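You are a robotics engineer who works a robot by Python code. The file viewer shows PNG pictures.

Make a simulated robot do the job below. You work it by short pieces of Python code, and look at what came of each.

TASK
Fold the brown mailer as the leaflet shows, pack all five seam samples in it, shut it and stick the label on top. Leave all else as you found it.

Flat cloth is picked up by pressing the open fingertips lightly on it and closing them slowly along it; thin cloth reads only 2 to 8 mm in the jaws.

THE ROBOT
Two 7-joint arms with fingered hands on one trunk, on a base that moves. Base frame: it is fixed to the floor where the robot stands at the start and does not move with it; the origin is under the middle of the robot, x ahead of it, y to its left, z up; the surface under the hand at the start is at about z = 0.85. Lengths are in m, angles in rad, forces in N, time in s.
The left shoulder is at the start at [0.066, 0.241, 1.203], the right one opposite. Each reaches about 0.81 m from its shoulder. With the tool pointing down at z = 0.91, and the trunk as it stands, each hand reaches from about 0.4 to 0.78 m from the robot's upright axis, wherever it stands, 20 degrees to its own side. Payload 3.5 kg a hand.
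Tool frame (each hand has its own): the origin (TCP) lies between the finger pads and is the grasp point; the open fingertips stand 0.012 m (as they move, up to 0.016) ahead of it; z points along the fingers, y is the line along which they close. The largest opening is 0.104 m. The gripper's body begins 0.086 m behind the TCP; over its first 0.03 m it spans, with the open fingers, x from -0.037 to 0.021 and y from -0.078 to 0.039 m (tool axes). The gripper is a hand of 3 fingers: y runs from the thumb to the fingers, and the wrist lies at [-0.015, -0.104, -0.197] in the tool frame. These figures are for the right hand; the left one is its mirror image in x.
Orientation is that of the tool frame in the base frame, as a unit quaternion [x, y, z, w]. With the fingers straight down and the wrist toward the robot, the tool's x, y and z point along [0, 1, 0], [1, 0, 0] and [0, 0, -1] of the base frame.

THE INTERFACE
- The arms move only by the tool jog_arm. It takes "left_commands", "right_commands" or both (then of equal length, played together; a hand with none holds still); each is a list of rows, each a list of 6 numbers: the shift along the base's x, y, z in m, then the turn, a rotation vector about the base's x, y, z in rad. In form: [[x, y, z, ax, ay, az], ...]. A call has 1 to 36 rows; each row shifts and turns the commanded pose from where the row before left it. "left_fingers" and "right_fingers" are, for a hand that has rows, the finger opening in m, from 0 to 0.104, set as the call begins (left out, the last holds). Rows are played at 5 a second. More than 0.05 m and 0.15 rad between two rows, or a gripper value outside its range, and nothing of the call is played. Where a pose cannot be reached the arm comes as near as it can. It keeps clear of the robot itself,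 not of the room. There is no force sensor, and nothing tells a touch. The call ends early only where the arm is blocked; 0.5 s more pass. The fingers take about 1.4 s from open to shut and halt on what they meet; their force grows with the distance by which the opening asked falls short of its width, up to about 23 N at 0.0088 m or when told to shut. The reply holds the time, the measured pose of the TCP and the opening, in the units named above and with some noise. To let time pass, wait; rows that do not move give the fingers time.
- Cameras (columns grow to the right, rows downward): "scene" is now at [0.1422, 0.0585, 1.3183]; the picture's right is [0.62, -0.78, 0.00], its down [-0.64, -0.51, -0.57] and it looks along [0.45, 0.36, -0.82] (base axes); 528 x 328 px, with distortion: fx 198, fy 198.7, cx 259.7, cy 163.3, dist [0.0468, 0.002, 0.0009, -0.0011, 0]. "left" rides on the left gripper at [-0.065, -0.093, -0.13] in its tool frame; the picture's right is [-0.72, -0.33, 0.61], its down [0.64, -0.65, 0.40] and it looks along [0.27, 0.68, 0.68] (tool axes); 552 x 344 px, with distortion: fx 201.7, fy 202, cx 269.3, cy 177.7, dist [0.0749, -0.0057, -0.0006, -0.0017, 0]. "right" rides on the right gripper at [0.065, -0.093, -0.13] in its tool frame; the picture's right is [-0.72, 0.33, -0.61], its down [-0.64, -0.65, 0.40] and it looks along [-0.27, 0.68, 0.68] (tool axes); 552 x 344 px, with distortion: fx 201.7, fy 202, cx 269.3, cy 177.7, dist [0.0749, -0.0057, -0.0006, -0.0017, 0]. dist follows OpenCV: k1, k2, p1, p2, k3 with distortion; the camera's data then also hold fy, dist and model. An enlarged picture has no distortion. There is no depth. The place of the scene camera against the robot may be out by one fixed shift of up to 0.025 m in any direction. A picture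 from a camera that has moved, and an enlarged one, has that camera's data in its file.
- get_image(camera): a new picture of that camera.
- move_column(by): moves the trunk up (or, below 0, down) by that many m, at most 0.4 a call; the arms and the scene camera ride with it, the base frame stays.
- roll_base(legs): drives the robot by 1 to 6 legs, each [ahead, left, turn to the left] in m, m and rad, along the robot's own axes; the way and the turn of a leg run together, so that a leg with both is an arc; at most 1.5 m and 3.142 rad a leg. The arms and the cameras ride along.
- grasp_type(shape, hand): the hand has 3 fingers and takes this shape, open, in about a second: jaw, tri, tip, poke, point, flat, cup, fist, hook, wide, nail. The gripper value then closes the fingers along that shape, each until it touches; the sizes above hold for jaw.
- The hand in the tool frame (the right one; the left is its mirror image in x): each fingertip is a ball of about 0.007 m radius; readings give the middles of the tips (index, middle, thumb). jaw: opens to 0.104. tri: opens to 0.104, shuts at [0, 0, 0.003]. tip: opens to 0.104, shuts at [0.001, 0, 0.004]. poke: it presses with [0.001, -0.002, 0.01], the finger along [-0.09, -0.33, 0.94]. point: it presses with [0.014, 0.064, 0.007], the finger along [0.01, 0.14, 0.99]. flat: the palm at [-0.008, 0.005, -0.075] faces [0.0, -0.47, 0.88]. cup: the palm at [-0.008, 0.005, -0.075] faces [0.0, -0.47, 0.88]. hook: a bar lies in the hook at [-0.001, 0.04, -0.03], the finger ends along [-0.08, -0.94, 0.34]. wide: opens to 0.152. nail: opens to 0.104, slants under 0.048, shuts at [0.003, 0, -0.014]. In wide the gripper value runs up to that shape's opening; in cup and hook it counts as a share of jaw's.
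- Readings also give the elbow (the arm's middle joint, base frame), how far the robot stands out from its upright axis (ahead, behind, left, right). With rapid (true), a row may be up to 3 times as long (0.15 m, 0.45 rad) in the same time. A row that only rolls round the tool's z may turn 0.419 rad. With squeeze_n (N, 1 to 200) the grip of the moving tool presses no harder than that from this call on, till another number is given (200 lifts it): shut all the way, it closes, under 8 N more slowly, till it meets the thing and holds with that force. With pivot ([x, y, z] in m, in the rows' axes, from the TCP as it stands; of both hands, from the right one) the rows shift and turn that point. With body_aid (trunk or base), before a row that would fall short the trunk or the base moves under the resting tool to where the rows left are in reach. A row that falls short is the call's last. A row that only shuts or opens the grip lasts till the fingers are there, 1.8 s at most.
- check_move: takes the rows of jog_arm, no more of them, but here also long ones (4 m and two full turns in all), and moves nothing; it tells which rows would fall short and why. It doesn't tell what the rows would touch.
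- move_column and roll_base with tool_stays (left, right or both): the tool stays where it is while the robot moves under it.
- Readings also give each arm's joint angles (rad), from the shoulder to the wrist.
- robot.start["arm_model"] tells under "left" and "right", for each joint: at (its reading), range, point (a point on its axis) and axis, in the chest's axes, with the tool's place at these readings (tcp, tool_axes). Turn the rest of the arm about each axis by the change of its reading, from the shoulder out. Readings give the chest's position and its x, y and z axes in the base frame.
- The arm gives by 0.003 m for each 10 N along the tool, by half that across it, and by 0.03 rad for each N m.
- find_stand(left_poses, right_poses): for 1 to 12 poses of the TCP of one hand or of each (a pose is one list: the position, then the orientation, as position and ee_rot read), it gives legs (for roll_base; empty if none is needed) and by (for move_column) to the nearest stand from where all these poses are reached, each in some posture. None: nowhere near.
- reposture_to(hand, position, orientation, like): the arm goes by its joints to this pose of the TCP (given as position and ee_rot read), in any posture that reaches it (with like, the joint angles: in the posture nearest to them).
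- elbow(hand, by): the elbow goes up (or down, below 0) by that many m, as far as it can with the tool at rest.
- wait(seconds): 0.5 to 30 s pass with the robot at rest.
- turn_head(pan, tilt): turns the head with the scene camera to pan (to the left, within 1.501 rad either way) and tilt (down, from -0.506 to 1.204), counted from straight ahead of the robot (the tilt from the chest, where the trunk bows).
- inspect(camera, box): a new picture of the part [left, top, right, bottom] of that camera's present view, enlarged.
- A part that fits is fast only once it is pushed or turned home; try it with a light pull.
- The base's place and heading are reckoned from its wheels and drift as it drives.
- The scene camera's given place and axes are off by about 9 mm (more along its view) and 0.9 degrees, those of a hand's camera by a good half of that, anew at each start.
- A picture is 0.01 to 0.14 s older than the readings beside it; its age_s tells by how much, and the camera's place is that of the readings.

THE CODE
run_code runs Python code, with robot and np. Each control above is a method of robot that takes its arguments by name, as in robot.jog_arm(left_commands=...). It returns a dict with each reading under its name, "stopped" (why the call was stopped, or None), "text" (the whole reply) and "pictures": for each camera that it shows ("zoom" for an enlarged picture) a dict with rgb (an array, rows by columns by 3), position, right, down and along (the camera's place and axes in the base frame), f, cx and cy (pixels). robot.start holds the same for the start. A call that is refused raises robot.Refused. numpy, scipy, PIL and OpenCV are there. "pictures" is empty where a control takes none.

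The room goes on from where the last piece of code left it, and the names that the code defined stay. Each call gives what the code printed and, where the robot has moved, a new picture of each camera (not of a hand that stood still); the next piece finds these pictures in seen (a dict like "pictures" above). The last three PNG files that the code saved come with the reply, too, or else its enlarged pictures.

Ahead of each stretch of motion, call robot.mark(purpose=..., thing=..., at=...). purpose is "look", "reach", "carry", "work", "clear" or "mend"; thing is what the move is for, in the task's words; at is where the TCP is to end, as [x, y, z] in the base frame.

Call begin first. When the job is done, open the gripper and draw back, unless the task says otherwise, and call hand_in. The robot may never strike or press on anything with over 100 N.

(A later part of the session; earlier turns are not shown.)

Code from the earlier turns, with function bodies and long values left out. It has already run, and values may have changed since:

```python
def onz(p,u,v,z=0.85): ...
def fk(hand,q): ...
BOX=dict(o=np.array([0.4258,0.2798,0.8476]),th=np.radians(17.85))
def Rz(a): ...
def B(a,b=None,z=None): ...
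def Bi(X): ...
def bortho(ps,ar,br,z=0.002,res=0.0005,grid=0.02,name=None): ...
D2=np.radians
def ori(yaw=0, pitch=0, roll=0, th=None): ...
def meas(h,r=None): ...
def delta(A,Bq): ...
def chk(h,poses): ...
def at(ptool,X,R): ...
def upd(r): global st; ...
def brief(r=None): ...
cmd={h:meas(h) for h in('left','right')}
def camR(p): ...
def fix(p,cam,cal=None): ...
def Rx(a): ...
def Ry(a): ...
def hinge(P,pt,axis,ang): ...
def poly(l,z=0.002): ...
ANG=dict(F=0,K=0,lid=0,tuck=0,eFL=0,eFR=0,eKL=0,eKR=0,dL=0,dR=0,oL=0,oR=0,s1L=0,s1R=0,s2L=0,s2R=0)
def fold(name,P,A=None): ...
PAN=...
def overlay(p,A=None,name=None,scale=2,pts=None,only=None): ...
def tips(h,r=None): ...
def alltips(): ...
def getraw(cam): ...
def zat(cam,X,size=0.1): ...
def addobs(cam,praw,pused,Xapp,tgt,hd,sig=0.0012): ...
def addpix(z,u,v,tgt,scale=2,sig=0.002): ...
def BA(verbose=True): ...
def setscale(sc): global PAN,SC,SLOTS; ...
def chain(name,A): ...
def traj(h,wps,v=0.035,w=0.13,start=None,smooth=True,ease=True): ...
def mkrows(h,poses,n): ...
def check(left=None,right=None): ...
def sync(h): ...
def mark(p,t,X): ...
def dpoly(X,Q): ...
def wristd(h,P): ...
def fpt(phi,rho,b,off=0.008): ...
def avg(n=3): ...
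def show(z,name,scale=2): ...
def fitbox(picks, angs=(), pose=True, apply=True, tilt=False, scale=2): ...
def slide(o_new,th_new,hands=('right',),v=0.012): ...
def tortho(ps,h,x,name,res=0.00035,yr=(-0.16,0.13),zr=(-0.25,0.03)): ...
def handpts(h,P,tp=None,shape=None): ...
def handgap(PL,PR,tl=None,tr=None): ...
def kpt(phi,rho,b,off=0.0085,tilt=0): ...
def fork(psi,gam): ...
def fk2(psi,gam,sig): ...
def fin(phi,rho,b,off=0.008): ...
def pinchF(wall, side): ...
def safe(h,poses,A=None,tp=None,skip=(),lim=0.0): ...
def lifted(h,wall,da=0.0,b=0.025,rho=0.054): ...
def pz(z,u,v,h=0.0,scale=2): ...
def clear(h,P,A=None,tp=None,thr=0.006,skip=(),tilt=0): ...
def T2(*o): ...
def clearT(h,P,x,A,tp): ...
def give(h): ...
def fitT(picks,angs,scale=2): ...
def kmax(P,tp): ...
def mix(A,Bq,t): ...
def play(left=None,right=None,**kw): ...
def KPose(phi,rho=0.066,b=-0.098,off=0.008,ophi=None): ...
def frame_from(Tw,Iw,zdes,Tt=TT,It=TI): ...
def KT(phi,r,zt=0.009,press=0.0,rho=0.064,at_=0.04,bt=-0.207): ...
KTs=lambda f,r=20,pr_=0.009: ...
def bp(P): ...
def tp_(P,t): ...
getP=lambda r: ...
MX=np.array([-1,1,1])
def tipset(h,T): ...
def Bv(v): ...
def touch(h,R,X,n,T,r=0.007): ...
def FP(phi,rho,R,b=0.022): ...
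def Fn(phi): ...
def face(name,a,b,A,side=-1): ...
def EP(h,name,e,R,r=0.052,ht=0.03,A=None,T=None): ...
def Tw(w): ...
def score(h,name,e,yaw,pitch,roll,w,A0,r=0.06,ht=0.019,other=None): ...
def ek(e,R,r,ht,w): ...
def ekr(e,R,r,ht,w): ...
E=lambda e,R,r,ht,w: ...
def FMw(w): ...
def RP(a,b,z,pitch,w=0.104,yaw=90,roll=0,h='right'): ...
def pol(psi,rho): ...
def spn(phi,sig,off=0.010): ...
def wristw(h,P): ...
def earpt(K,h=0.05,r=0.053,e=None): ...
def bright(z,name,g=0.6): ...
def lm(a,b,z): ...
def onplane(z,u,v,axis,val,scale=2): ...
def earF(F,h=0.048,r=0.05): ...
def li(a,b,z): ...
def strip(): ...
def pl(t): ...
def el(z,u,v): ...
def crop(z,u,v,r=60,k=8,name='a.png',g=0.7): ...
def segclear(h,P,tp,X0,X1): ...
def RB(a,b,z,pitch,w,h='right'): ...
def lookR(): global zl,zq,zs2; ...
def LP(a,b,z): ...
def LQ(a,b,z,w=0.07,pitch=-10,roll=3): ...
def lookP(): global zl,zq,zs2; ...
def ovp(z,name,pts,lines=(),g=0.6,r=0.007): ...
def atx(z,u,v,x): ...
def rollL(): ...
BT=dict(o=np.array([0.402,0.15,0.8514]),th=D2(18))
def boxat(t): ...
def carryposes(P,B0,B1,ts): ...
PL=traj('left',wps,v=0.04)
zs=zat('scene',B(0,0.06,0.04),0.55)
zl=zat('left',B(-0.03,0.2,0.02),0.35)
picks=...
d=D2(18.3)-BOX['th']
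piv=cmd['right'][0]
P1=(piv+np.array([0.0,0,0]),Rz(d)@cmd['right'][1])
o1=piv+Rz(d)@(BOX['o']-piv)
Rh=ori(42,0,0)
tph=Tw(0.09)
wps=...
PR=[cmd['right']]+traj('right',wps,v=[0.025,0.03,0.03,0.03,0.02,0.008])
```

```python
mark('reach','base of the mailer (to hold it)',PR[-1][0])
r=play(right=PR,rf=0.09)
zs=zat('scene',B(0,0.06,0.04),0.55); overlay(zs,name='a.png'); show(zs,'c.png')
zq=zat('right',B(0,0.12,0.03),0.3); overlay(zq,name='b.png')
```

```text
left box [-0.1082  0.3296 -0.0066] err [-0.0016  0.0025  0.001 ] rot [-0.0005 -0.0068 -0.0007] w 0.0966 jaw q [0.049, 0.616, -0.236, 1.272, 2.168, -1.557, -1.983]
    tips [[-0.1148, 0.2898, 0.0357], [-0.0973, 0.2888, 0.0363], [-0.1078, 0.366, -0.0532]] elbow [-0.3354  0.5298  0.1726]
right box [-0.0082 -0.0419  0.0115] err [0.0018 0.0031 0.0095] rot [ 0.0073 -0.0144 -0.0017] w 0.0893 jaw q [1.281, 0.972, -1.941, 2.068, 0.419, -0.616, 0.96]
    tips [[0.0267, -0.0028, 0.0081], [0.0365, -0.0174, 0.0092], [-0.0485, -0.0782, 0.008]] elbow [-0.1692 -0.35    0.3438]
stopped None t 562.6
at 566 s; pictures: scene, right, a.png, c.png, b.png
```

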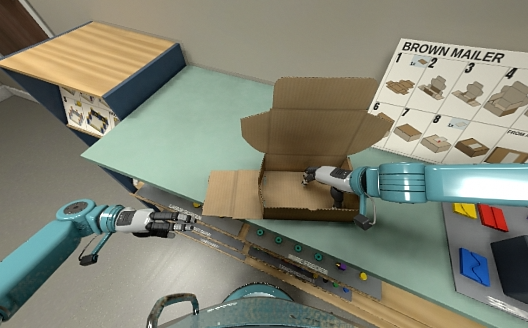

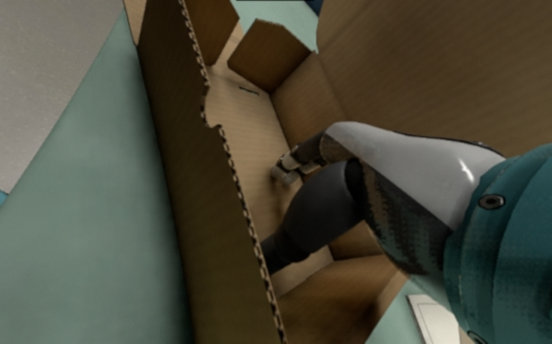

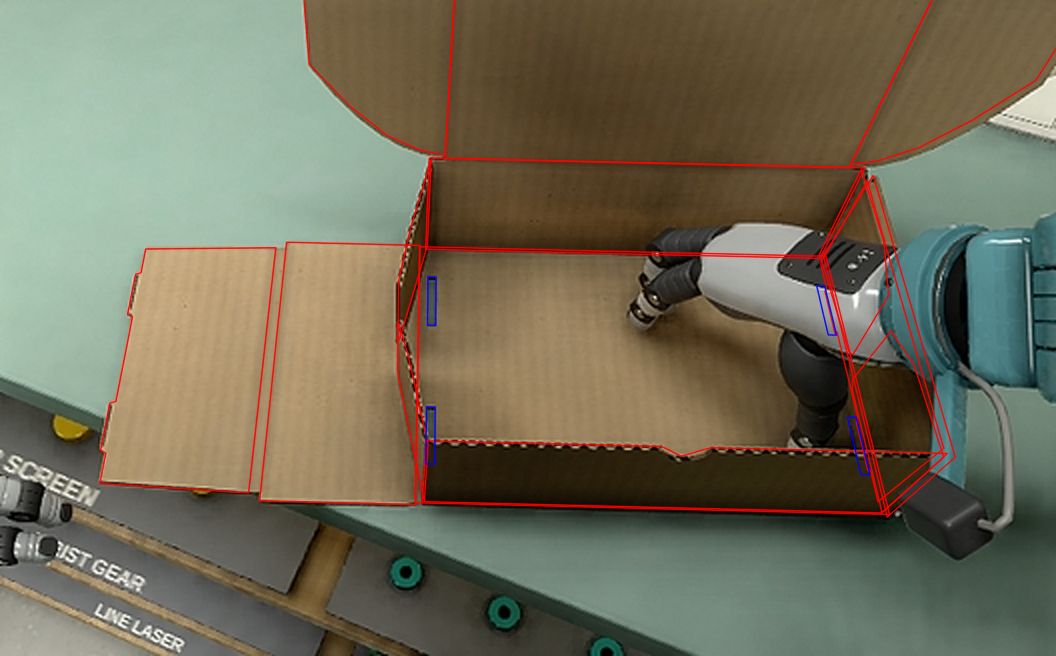

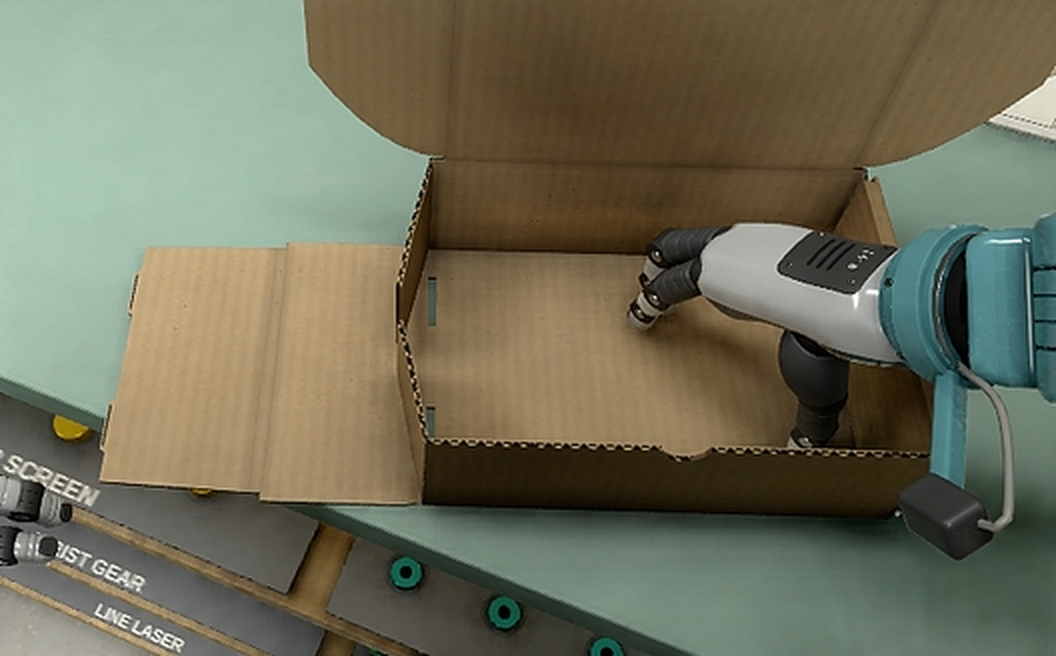

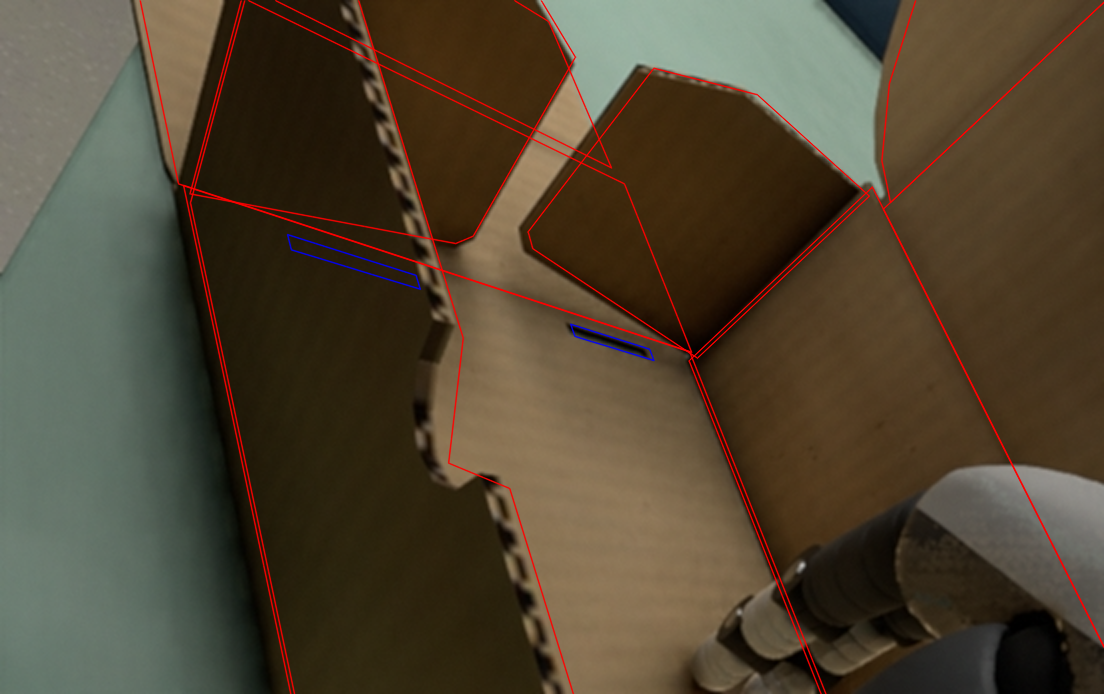

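```python
h='left'; a=-0.069
wps=[RP(-0.100,0.280,-0.002,50,h=h),RP(-0.088,0.277,-0.012,50,h=h),RP(a,*pol(-4.4,0.156),50,h=h)]+[RP(a,*pol(ps_,rho),50,h=h) for ps_,rho in[(3,.150),(10,.146),(18,.141),(30,.133)]]
PL=traj('left',wps,v=[0.02,0.015,0.012,0.012,0.016,0.018,0.018])
print(len(PL),check(left=PL))
tpo=Tw(0.1)*MX
for P in PL:
    T_=(P[1]@tpo.T).T+P[0]; print(Bi(T_[1]).round(3),T_[1].round(3),T_[2].round(3),{k:v for k,v in clear('left',P,tp=tpo,thr=0.012).items() if 'table' in k})
```

```text
left: every row is in reach
12 True
[-0.096  0.285  0.022] [0.222 0.391 0.873] [0.189 0.458 0.787] {}
[-0.094  0.282  0.004] [0.225 0.388 0.855] [0.192 0.456 0.768] {}
[-0.088  0.28  -0.009] [0.232 0.388 0.842] [0.198 0.456 0.756] {}
[-0.075  0.278 -0.013] [0.244 0.39  0.838] [0.21  0.457 0.751] {}
[-0.063  0.276 -0.013] [0.257 0.392 0.838] [0.223 0.46  0.752] {'finger/table': 0.008}
[-0.06   0.274 -0.009] [0.26  0.391 0.843] [0.226 0.459 0.756] {'finger/table': 0.005}
[-0.06   0.271  0.004] [0.261 0.388 0.856] [0.227 0.455 0.769] {'finger/table': 0.008}
[-0.06   0.266  0.018] [0.262 0.384 0.869] [0.228 0.451 0.782] {}
[-0.06   0.26   0.032] [0.264 0.378 0.884] [0.23  0.445 0.797] {}
[-0.061  0.252  0.047] [0.267 0.37  0.898] [0.233 0.437 0.811] {}
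[-0.061  0.241  0.06 ] [0.27  0.36  0.911] [0.236 0.427 0.825] {}
[-0.06   0.235  0.066] [0.272 0.354 0.917] [0.238 0.422 0.831] {}
at 568 s; pictures: scene
```

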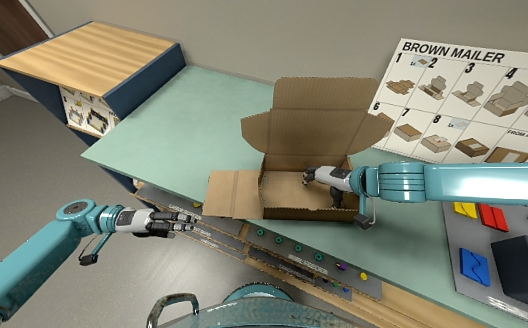

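```python
mark('reach','left side flap of the mailer',PL[4][0])
r=play(left=PL[:5],show=False)
mark('work','left side wall of the mailer: raise it',PL[-1][0])
r=play(left=PL[5:])
zs=zat('scene',B(0,0.12,0.05),0.4); overlay(zs,name='a.png',A=dict(oL=20,s1L=10,s2L=10)); show(zs,'c.png')
zq=zat('right',B(0,0.12,0.05),0.3); bright(zq,'b.png',0.7)
```

```text
left box [-0.0729  0.274   0.0253] err [-0.0014 -0.0009  0.0004] rot [0.0008 0.001  0.0014] w 0.0964 jaw q [0.117, 0.552, -0.279, 1.405, 2.114, -1.429, -1.813]
    tips [[-0.0788, 0.2341, 0.0676], [-0.0624, 0.2327, 0.068], [-0.0726, 0.3112, -0.0214]] elbow [-0.3224  0.5116  0.1647]
right box [-0.0059 -0.0431  0.0109] err [0.0041 0.0019 0.0089] rot [ 0.0023 -0.0111 -0.0075] w 0.0877 jaw q [1.281, 0.969, -1.939, 2.065, 0.422, -0.62, 0.962]
    tips [[0.0285, -0.0048, 0.0078], [0.0413, -0.017, 0.0079], [-0.0468, -0.0773, 0.0075]] elbow [-0.1681 -0.3536  0.3429]
stopped None t 572.7
at 576 s; pictures: scene, left, a.png, c.png, b.png
```

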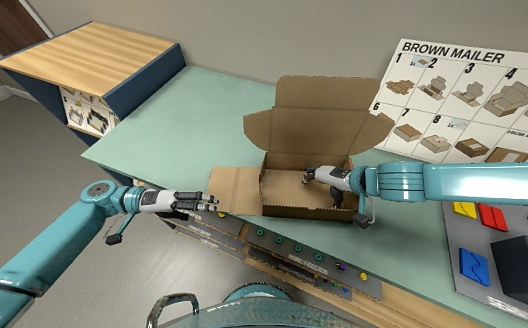

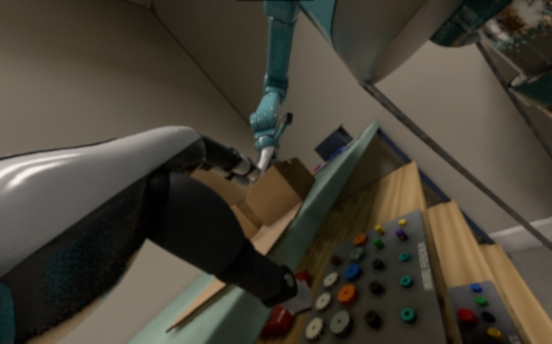

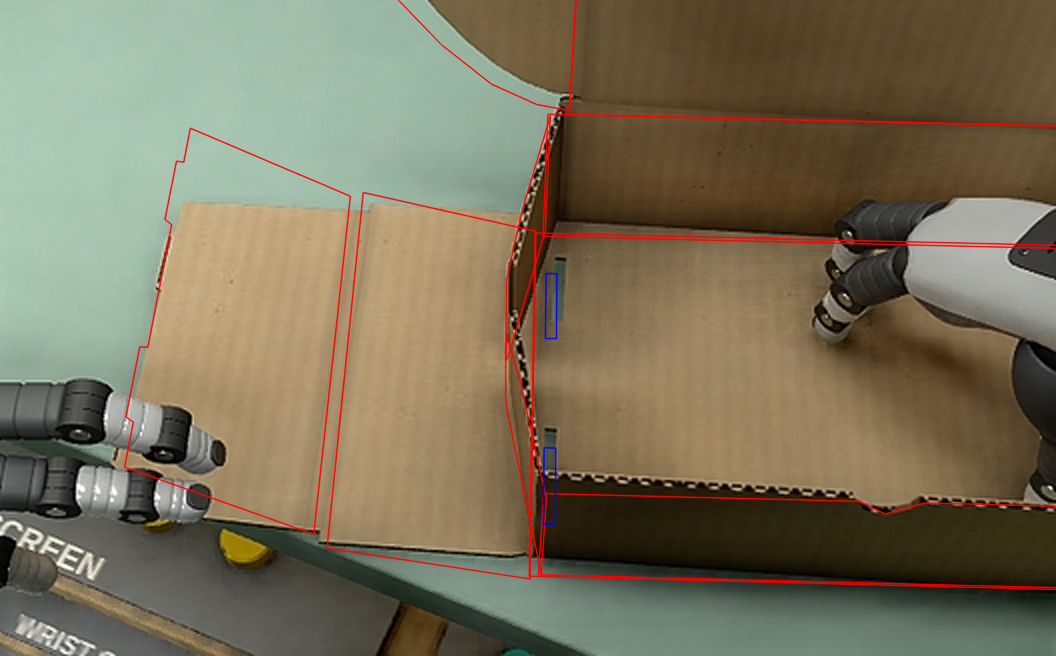

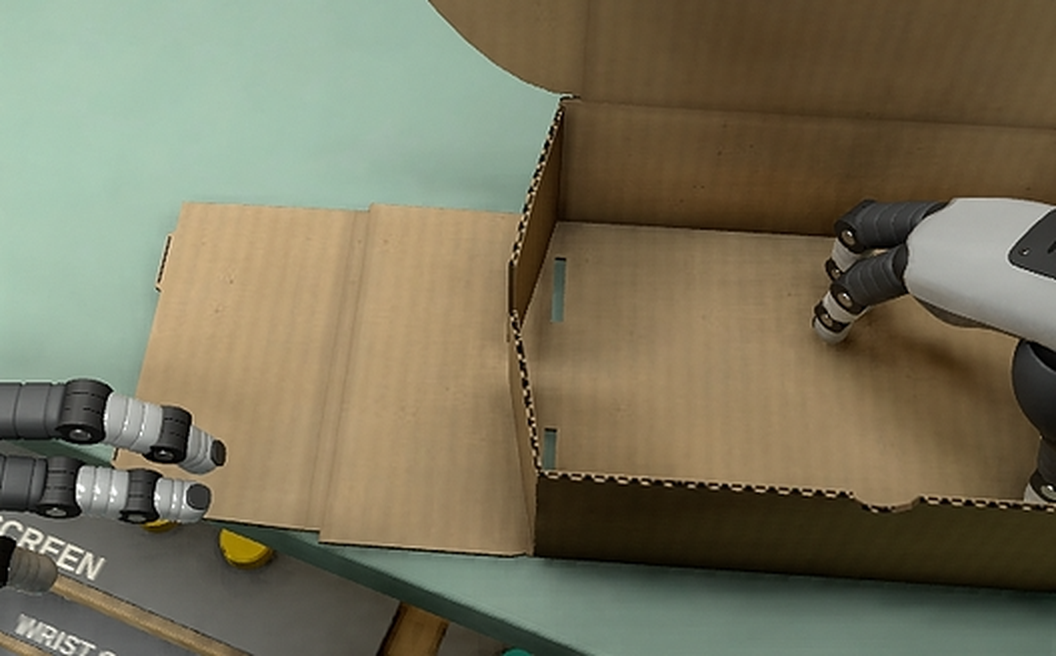

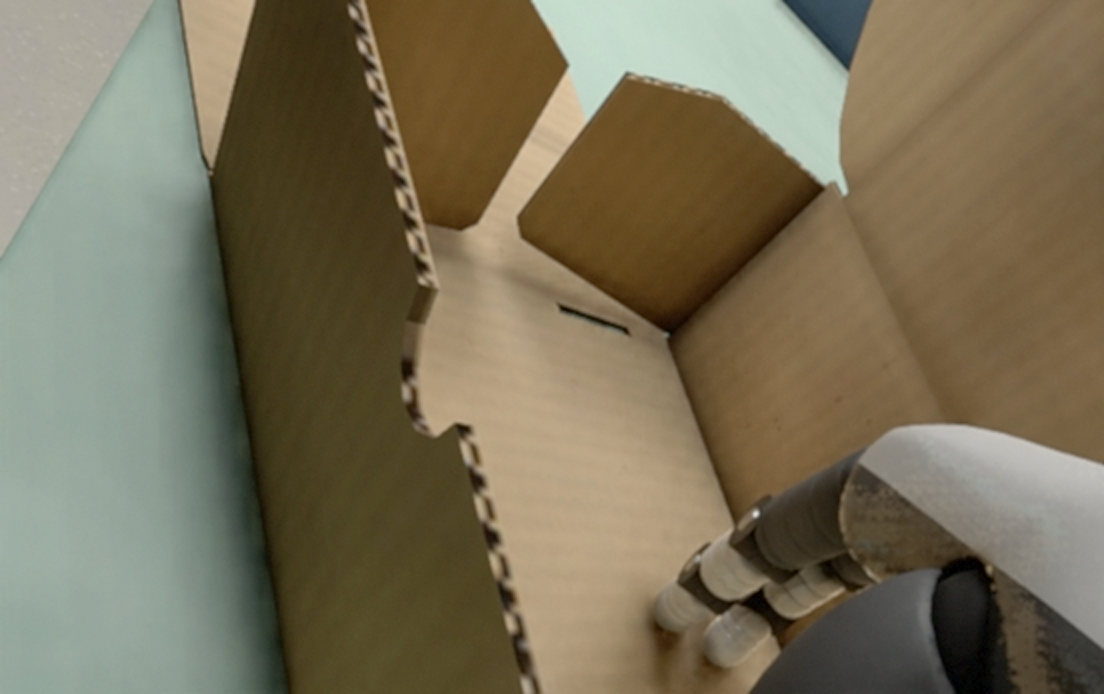

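```python
picks=[(zs,538,472,'F',-155.5,116.5),(zs,320,542,'oL',-78.5,199),(zs,371,204,'oL',78.5,199),(zs,183,201,'iL',71.5,281.5),(zs,559,290,'base',40.8,112.6),(zs,563,98,'K',155.5,116.5),(zs,852,495,'F',-155.5,11),(zs,921,499,'F',-155.5,-11),(zs,550,429,'base',-24.8,112.6)]
fitbox(picks,angs=('F','K')); print(BOX,np.degrees(BOX['th']), B(-0.0707,0.2784,0))
for u,v in[(0,425),(330,548),(585,655)]: print(onz(zs,u/2,v/2,0.8514))
zc=zat('left',B(-0.06,0.27,0.0),0.2); overlay(zc,name='b.png'); overlay(zs,name='a.png')
brief()
```

```text
move [ 0.0028 -0.0017] turn -2.77  {'F': 89.1, 'K': 84.3} res mm [0.2 0.7 0.2 2.  0.6 0.3 0.2 0.9 0.5]
{'o': array([0.4062, 0.149 , 0.8514]), 'th': np.float64(0.27106687391879747)} 15.530987841351905 [0.2635 0.3983 0.8514]
[0.2802 0.4574 0.8514]
[0.2782 0.3129 0.8514]
[0.2726 0.2093 0.8514]
left box [-0.089   0.2717  0.0253] err [-0.0014 -0.001   0.0004] rot [0.0007 0.001  0.0014] w 0.0964 jaw q [0.117, 0.552, -0.279, 1.405, 2.114, -1.429, -1.813]
    tips [[-0.0929, 0.2316, 0.0676], [-0.0765, 0.231, 0.068], [-0.0905, 0.3089, -0.0214]] elbow [-0.3497  0.4969  0.1647]
right box [-0.0067 -0.0418  0.0109] err [0.004  0.0021 0.0089] rot [ 0.0029 -0.0109 -0.0075] w 0.0877 jaw q [1.281, 0.969, -1.939, 2.065, 0.422, -0.62, 0.962]
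    tips [[0.0258, -0.0018, 0.0078], [0.0392, -0.0134, 0.0079], [-0.0459, -0.0779, 0.0075]] elbow [-0.1537 -0.3597  0.3429]
stopped None t 572.7
at 579 s; pictures: b.png, a.png
```

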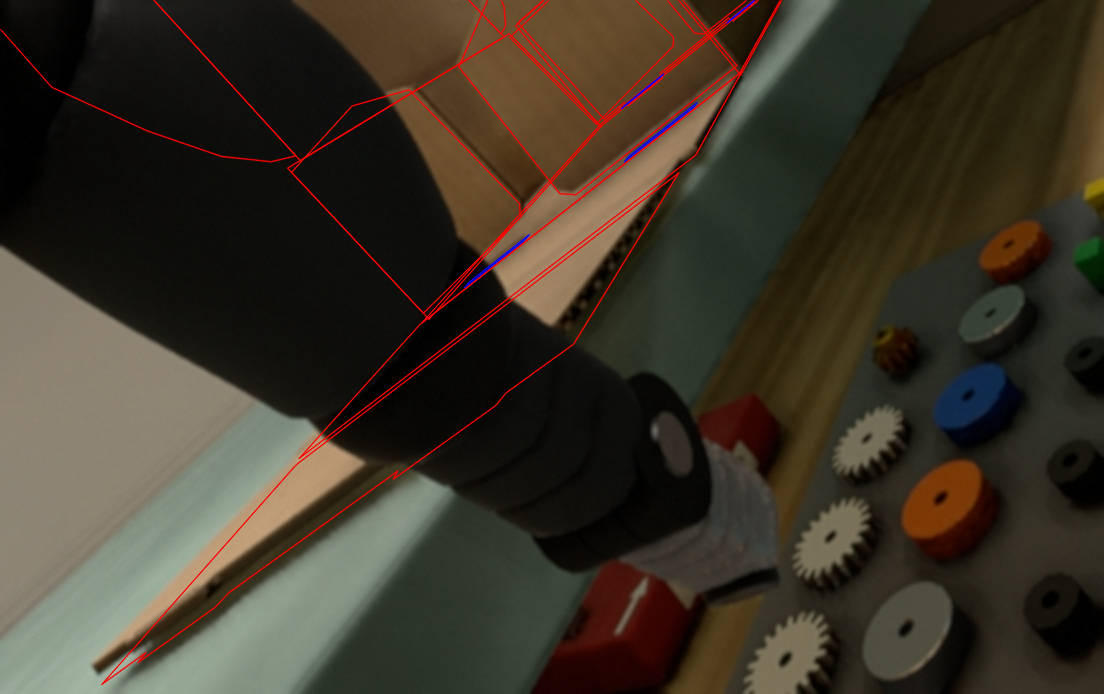

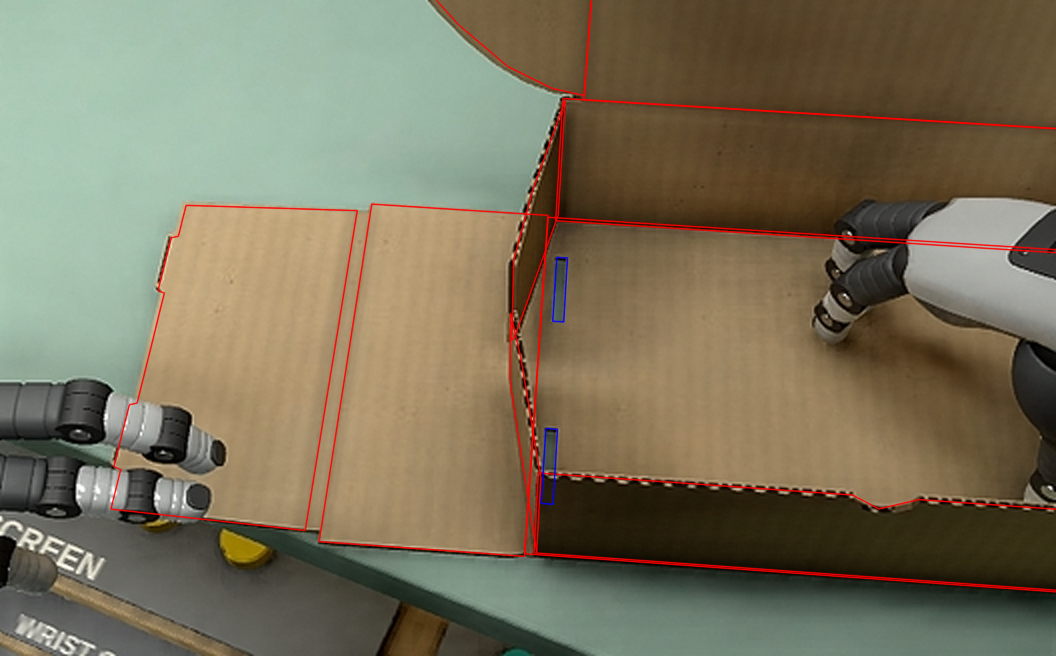

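```python
TE=np.array([[0.2865,0.586,0.8514],[0.2705,0.1456,0.8514]])
a=-0.073
wps=[RP(-0.100,0.262,0.04,50,h=h),RP(-0.106,0.277,0.0,50,h=h),RP(-0.100,0.277,-0.024,50,h=h),RP(-0.088,0.2755,-0.027,50,h=h),RP(a,0.2745,-0.024,50,h=h)]
PL=traj('left',wps,v=[0.022,0.022,0.018,0.012,0.009])
print(len(PL),check(left=PL))
for P in PL:
    T_=(P[1]@tpo.T).T+P[0]; print(Bi(T_[1]).round(3),T_[1].round(3),clear('left',P,tp=tpo,thr=0.008))
mark('mend','left side flap of the mailer',PL[-1][0])
r=play(left=PL)
zs=zat('scene',B(-0.06,0.25,0.0),0.1); ovp(zs,'a.png',tips('left')[:2],[B(PAN['iL'])]); 
zc=zat('left',B(-0.06,0.27,0.0),0.12); ovp(zc,'b.png',tips('left')[:2],[B(PAN['iL'])])
```

```text
left: every row is in reach
10 True
[-0.079  0.242  0.061] [0.265 0.361 0.912] {}
[-0.087  0.256  0.049] [0.254 0.372 0.9  ] {}
[-0.093  0.266  0.034] [0.246 0.38  0.885] {}
[-0.096  0.274  0.015] [0.24  0.387 0.867] {}
[-0.097  0.278 -0.003] [0.238 0.391 0.848] {}
[-0.094  0.279 -0.021] [0.241 0.392 0.83 ] {}
[-0.086  0.278 -0.028] [0.249 0.393 0.824] {}
[-0.076  0.276 -0.028] [0.259 0.395 0.823] {}
[-0.068  0.276 -0.027] [0.267 0.397 0.824] {}
[-0.064  0.276 -0.026] [0.27  0.397 0.826] {'finger/table': 0.005}
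left box [-0.0755  0.3167 -0.0651] err [-0.      0.0012  0.0015] rot [-0.0007 -0.0019 -0.0001] w 0.0962 jaw q [0.478, 0.398, -0.368, 0.508, 1.995, -1.765, -2.281]
    tips [[-0.0816, 0.2769, -0.0228], [-0.0642, 0.2765, -0.0216], [-0.075, 0.3538, -0.1119]] elbow [-0.2474  0.4593  0.1734]
right box [-0.0068 -0.0416  0.0108] err [0.0039 0.0022 0.0088] rot [ 0.0029 -0.0109 -0.0075] w 0.0877 jaw q [1.281, 0.969, -1.939, 2.065, 0.422, -0.62, 0.962]
    tips [[0.0257, -0.0017, 0.0077], [0.0391, -0.0133, 0.0078], [-0.046, -0.0777, 0.0074]] elbow [-0.1506 -0.3588  0.3435]
stopped None t 583.4
at 586 s; pictures: scene, left, a.png, b.png
```

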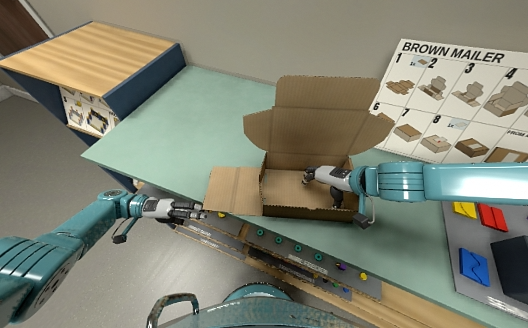

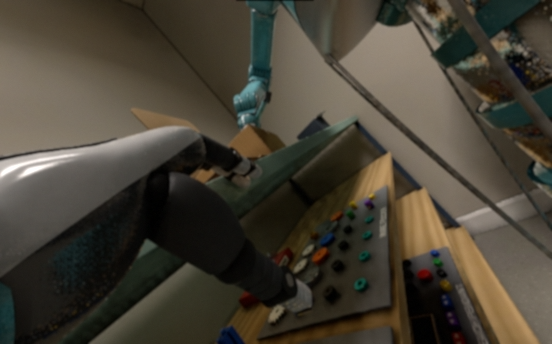

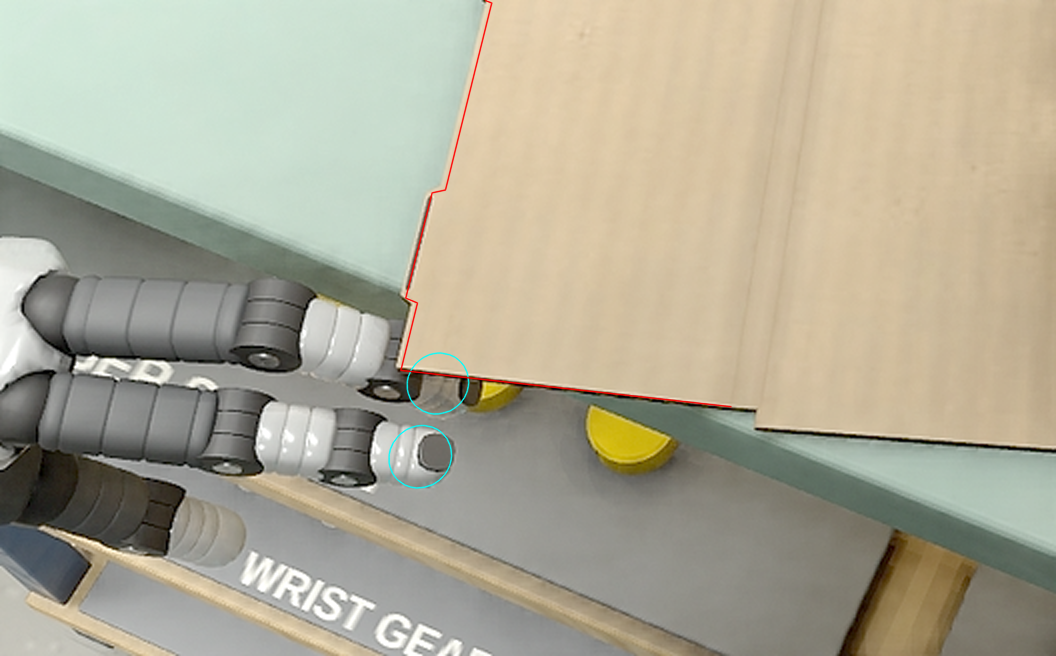

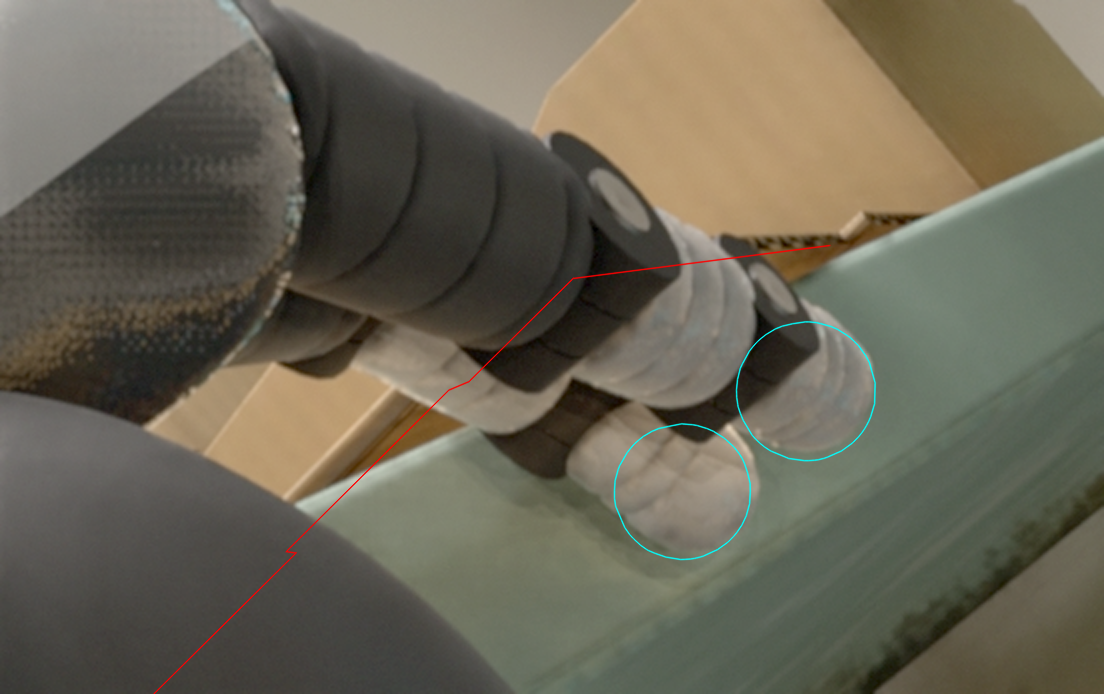

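```python
wps=[RP(-0.0735,0.274,-0.008,50,h=h),RP(-0.0735,0.2715,0.007,50,h=h),RP(-0.072,*pol(10,.146),50,h=h),RP(-0.070,*pol(18,.141),50,h=h),RP(-0.069,*pol(30,.133),50,h=h)]
PL=traj('left',wps,v=[0.010,0.012,0.015,0.018,0.018])
print(len(PL),check(left=PL))
for P in PL:
    T_=(P[1]@tpo.T).T+P[0]; print(Bi(T_[1]).round(3),T_[1].round(3),T_[2].round(3),{k:v for k,v in clear('left',P,tp=tpo,thr=0.01).items() if 'table' in k})
mark('work','left side wall of the mailer: raise it',PL[-1][0])
r=play(left=PL)
zs=zat('scene',B(0,0.15,0.05),0.35); overlay(zs,name='a.png',A=dict(oL=20,s1L=10,s2L=10))
zq=zat('right',B(0,0.12,0.05),0.3); bright(zq,'b.png',0.7)
```

```text
left: every row is in reach
9 True
[-0.065  0.276 -0.021] [0.27  0.397 0.83 ] [0.239 0.466 0.743] {'finger/table': 0.005}
[-0.065  0.275 -0.012] [0.27  0.397 0.839] [0.239 0.466 0.752] {'finger/table': 0.005}
[-0.065  0.274 -0.003] [0.27  0.396 0.849] [0.239 0.465 0.762] {'finger/table': 0.005}
[-0.065  0.272  0.008] [0.271 0.394 0.86 ] [0.24  0.463 0.773] {}
[-0.064  0.266  0.02 ] [0.273 0.388 0.872] [0.243 0.457 0.785] {}
[-0.062  0.259  0.034] [0.277 0.382 0.885] [0.246 0.451 0.799] {}
[-0.061  0.251  0.048] [0.28  0.374 0.899] [0.249 0.443 0.812] {}
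[-0.061  0.241  0.06 ] [0.283 0.365 0.912] [0.253 0.434 0.825] {}
[-0.06   0.235  0.066] [0.285 0.359 0.917] [0.254 0.428 0.831] {}
left box [-0.074   0.2772  0.0263] err [-0.0025  0.0023  0.0014] rot [-0.0007 -0.0018 -0.0045] w 0.0961 jaw q [0.216, 0.531, -0.302, 1.302, 2.098, -1.51, -1.817]
    tips [[-0.0803, 0.2375, 0.0686], [-0.0629, 0.237, 0.0698], [-0.0733, 0.3144, -0.0199]] elbow [-0.3215  0.4941  0.1632]
right box [-0.0069 -0.0416  0.0108] err [0.0038 0.0022 0.0088] rot [ 0.0046 -0.012  -0.0017] w 0.0877 jaw q [1.283, 0.97, -1.939, 2.066, 0.422, -0.62, 0.96]
    tips [[0.0254, -0.0015, 0.0078], [0.0389, -0.013, 0.0079], [-0.045, -0.0789, 0.0078]] elbow [-0.1506 -0.3588  0.3435]
stopped None t 590.8
at 594 s; pictures: scene, left, a.png, b.png
```

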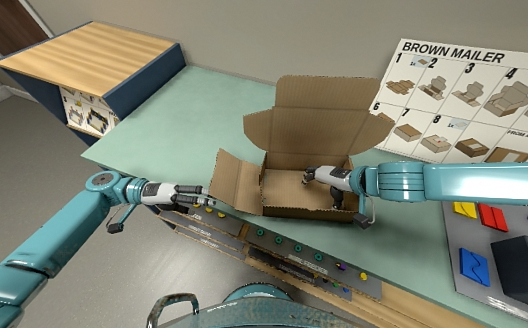

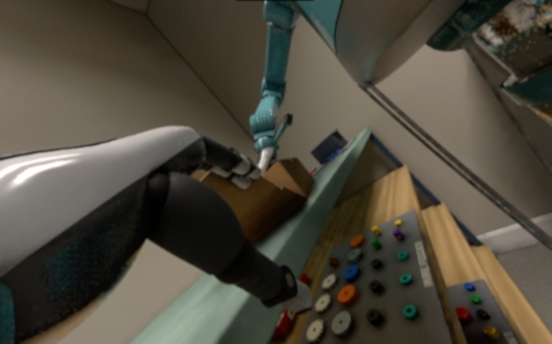

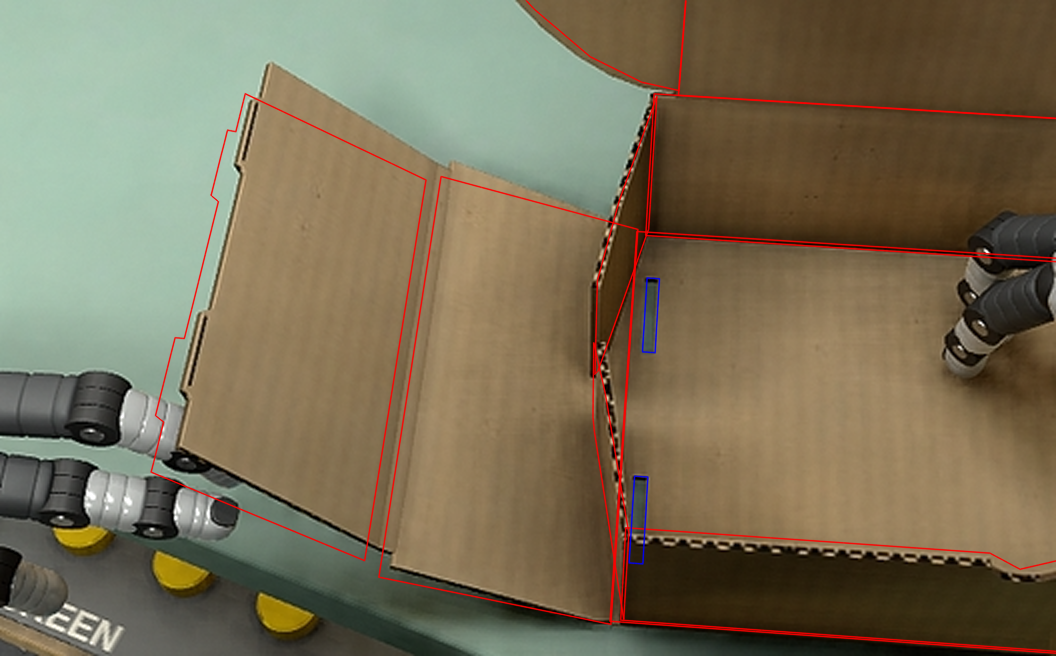

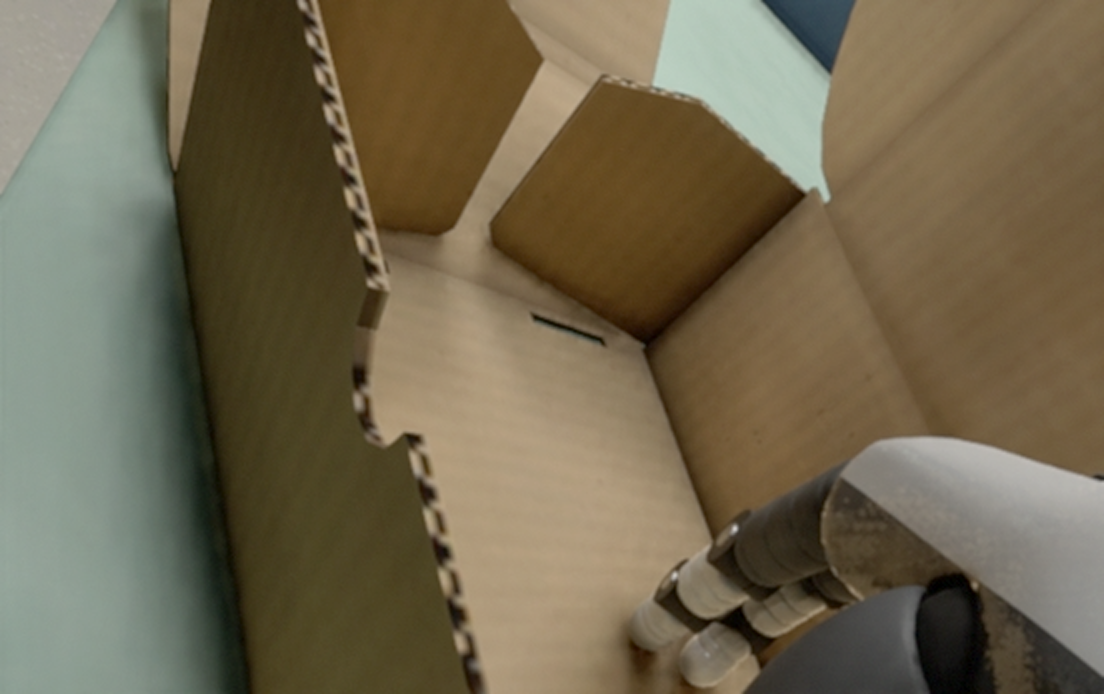

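```python
wps=[RP(-0.069,*pol(45,.126),46,yaw=92,roll=2,h=h),RP(-0.064,*pol(54,.1235),43,yaw=93,roll=2,h=h),RP(-0.04,*pol(65,.122),40,yaw=93,roll=2,h=h),RP(-0.012,*pol(77,.121),37,yaw=91,roll=0,h=h),RP(0,*pol(88,.122),35,h=h)]
PL=traj('left',wps,v=0.018)
print(len(PL),check(left=PL))
for P in PL:
    T_=(P[1]@tpo.T).T+P[0]; print(Bi(T_[1]).round(3),Bi(T_[2]).round(3),T_[2].round(3),{k:v for k,v in clear('left',P,tp=tpo,thr=0.01,skip=('oL','iL')).items()})
```

```text
left: every row is in reach
10 True
[-0.061  0.229  0.072] [-0.071  0.305 -0.014] [0.256 0.424 0.838] {}
[-0.061  0.216  0.083] [-0.068  0.296 -0.   ] [0.261 0.416 0.851] {}
[-0.059  0.203  0.093] [-0.064  0.286  0.013] [0.268 0.407 0.864] {}
[-0.054  0.19   0.101] [-0.058  0.276  0.024] [0.277 0.399 0.875] {}
[-0.042  0.18   0.107] [-0.046  0.268  0.032] [0.29  0.394 0.883] {}
[-0.029  0.17   0.111] [-0.034  0.259  0.039] [0.304 0.39  0.89 ] {}
[-0.016  0.159  0.115] [-0.022  0.25   0.045] [0.318 0.384 0.896] {}
[-0.003  0.147  0.118] [-0.013  0.24   0.05 ] [0.33  0.377 0.902] {}
[0.005 0.133 0.121] [-0.005  0.227  0.055] [0.34  0.366 0.906] {}
[0.009 0.125 0.122] [-0.002  0.219  0.057] [0.345 0.36  0.909] {}
at 596 s; pictures: scene
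```

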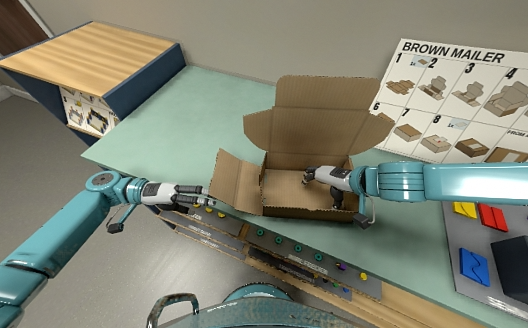

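```python
mark('work','left side wall of the mailer: raise it',PL[-1][0])
r=play(left=PL)
zs=zat('scene',B(0,0.08,0.07),0.35); overlay(zs,name='a.png',A=dict(oL=72,s1L=22,s2L=20))
zq=zat('right',B(0,0.12,0.05),0.3); bright(zq,'b.png',0.7)
```

```text
left box [-0.0035  0.1759  0.0946] err [-0.001   0.0023  0.0022] rot [ 0.0001  0.0014 -0.0064] w 0.0962 jaw q [0.494, 0.445, -0.527, 1.567, 1.761, -1.241, -1.29]
    tips [[-0.0098, 0.1266, 0.1252], [0.0076, 0.1258, 0.1261], [-0.0027, 0.2238, 0.0596]] elbow [-0.2466  0.4705  0.1775]
right box [-0.007  -0.0416  0.0108] err [0.0038 0.0023 0.0088] rot [ 0.0046 -0.012  -0.0017] w 0.0877 jaw q [1.281, 0.97, -1.939, 2.066, 0.422, -0.62, 0.96]
    tips [[0.0253, -0.0015, 0.0078], [0.0388, -0.013, 0.0079], [-0.0451, -0.0789, 0.0078]] elbow [-0.1549 -0.3585  0.3441]
stopped None t 599.3
at 602 s; pictures: scene, left, a.png, b.png
```

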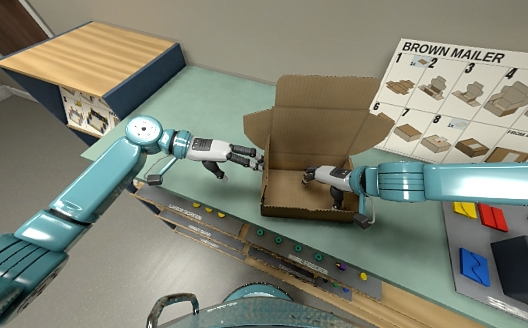

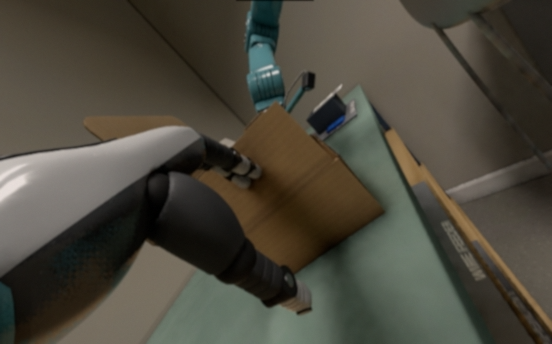

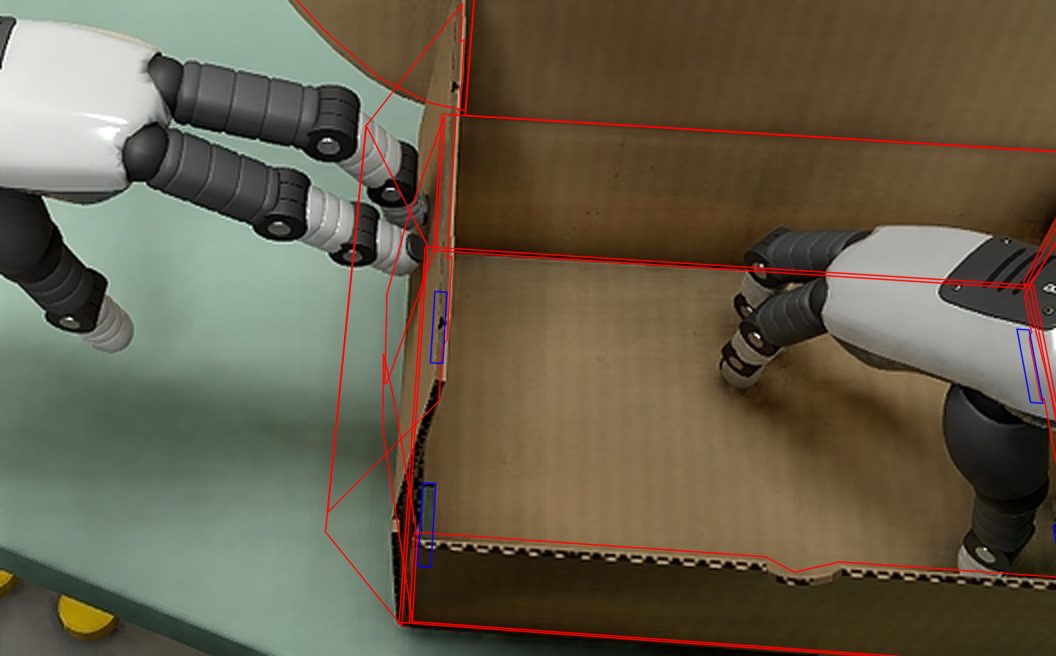

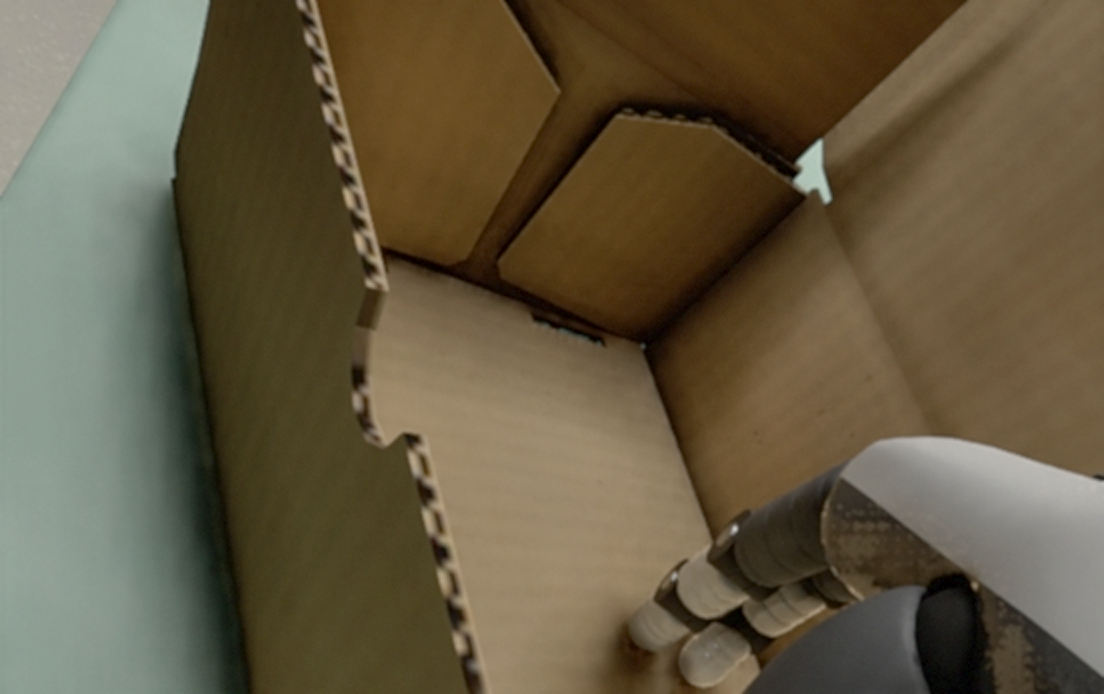

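```python
ANG.update(F=86.5,eFL=89,eKL=89,oL=90)
def Aphi(phi): s1=min(phi*0.53,60); return dict(s1L=s1,s2L=phi-s1)
seq=[(25,.05,33,.104),(50,.06,29,.104),(74,.066,25,.104),(95,.067,17,.066),(110,.066,11,.066),(124,.065,4,.066)]
for phi,sig,pit,w in seq:
    P=RP(0,*spn(phi,sig),pit,w,h=h); tp=Tw(w)*MX
    print(phi,np.round(spn(phi,sig),3),clear('left',P,A=Aphi(phi),tp=tp,thr=0.005),handgap(P,cmd['right'],tp), {k:v for k,v in clear('right',cmd['right'],A=Aphi(phi),thr=0.02).items() if 'iL' in k})
wps=[RP(0,*spn(phi,sig),pit,w,h=h) for phi,sig,pit,w in seq[:3]]
PL=traj('left',wps,v=0.018); print(len(PL),check(left=PL))
```

```text
25 [0.104 0.13 ] {} (0.128, 'finger', 'finger') {}
50 [0.076 0.126] {} (0.102, 'finger', 'finger') {}
74 [0.055 0.108] {} (0.074, 'finger', 'finger') {}
95 [0.048 0.084] {} (0.052, 'finger', 'finger') {}
110 [0.051 0.067] {} (0.047, 'finger', 'finger') {}
124 [0.057 0.052] {} (0.047, 'finger', 'finger') {}
left: every row is in reach
5 True
at 604 s; pictures: scene
```

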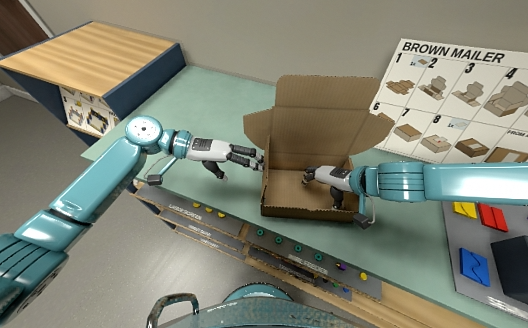

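```python
seq=[(25,.05,34,.066),(50,.06,31,.066),(74,.066,27,.066),(95,.066,20,.066),(110,.066,14,.066)]
for phi,sig,pit,w in seq:
    P=RP(0,*spn(phi,sig),pit,w,h=h); tp=Tw(w)*MX; T_=(P[1]@tp.T).T+P[0]
    print(phi,Bi(T_[1]).round(3),Bi(T_[2]).round(3),clear('left',P,A=Aphi(phi),tp=tp,thr=0.005))
wps=[RP(0,*spn(phi,sig),pit,w,h=h) for phi,sig,pit,w in seq]
PL=traj('left',wps,v=0.016); print(len(PL))
if check(left=PL):
    mark('work','left side wall of the mailer: roll the inner wall over',PL[-1][0])
    r=play(left=PL,lf=0.066)
    zs=zat('scene',B(0,0.08,0.07),0.3); overlay(zs,name='a.png',A=Aphi(110))
    zq=zat('right',B(0,0.10,0.05),0.25); bright(zq,'b.png',0.6)
    zl=zat('left',B(-0.05,0.118,0.07),0.15); bright(zl,'c.png',0.6)
```

```text
25 [0.008 0.104 0.13 ] [-0.003  0.172  0.086] {}
50 [0.008 0.076 0.126] [-0.003  0.146  0.086] {}
74 [0.008 0.055 0.108] [-0.003  0.128  0.073] {}
95 [0.008 0.049 0.084] [-0.003  0.126  0.058] {}
110 [0.009 0.051 0.067] [-0.002  0.129  0.049] {}
9
left: every row is in reach
left box [-0.0047  0.0916  0.0619] err [-0.0022  0.0012  0.0009] rot [-0.0065  0.0011 -0.0062] w 0.0637 jaw q [0.674, 0.279, -0.833, 1.587, 1.286, -1.18, -0.88]
    tips [[-0.0114, 0.0537, 0.0683], [0.0066, 0.0523, 0.0674], [-0.0043, 0.1267, 0.0502]] elbow [-0.2009  0.4206  0.1896]
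right box [-0.007  -0.0416  0.0108] err [0.0038 0.0023 0.0088] rot [ 0.0053 -0.0147 -0.0036] w 0.0878 jaw q [1.281, 0.97, -1.939, 2.066, 0.421, -0.62, 0.96]
    tips [[0.0254, -0.0015, 0.0079], [0.0389, -0.0131, 0.008], [-0.0452, -0.0788, 0.0076]] elbow [-0.1549 -0.3585  0.3441]
stopped None t 609.1
at 609 s; pictures: scene, left, a.png, b.png, c.png
```

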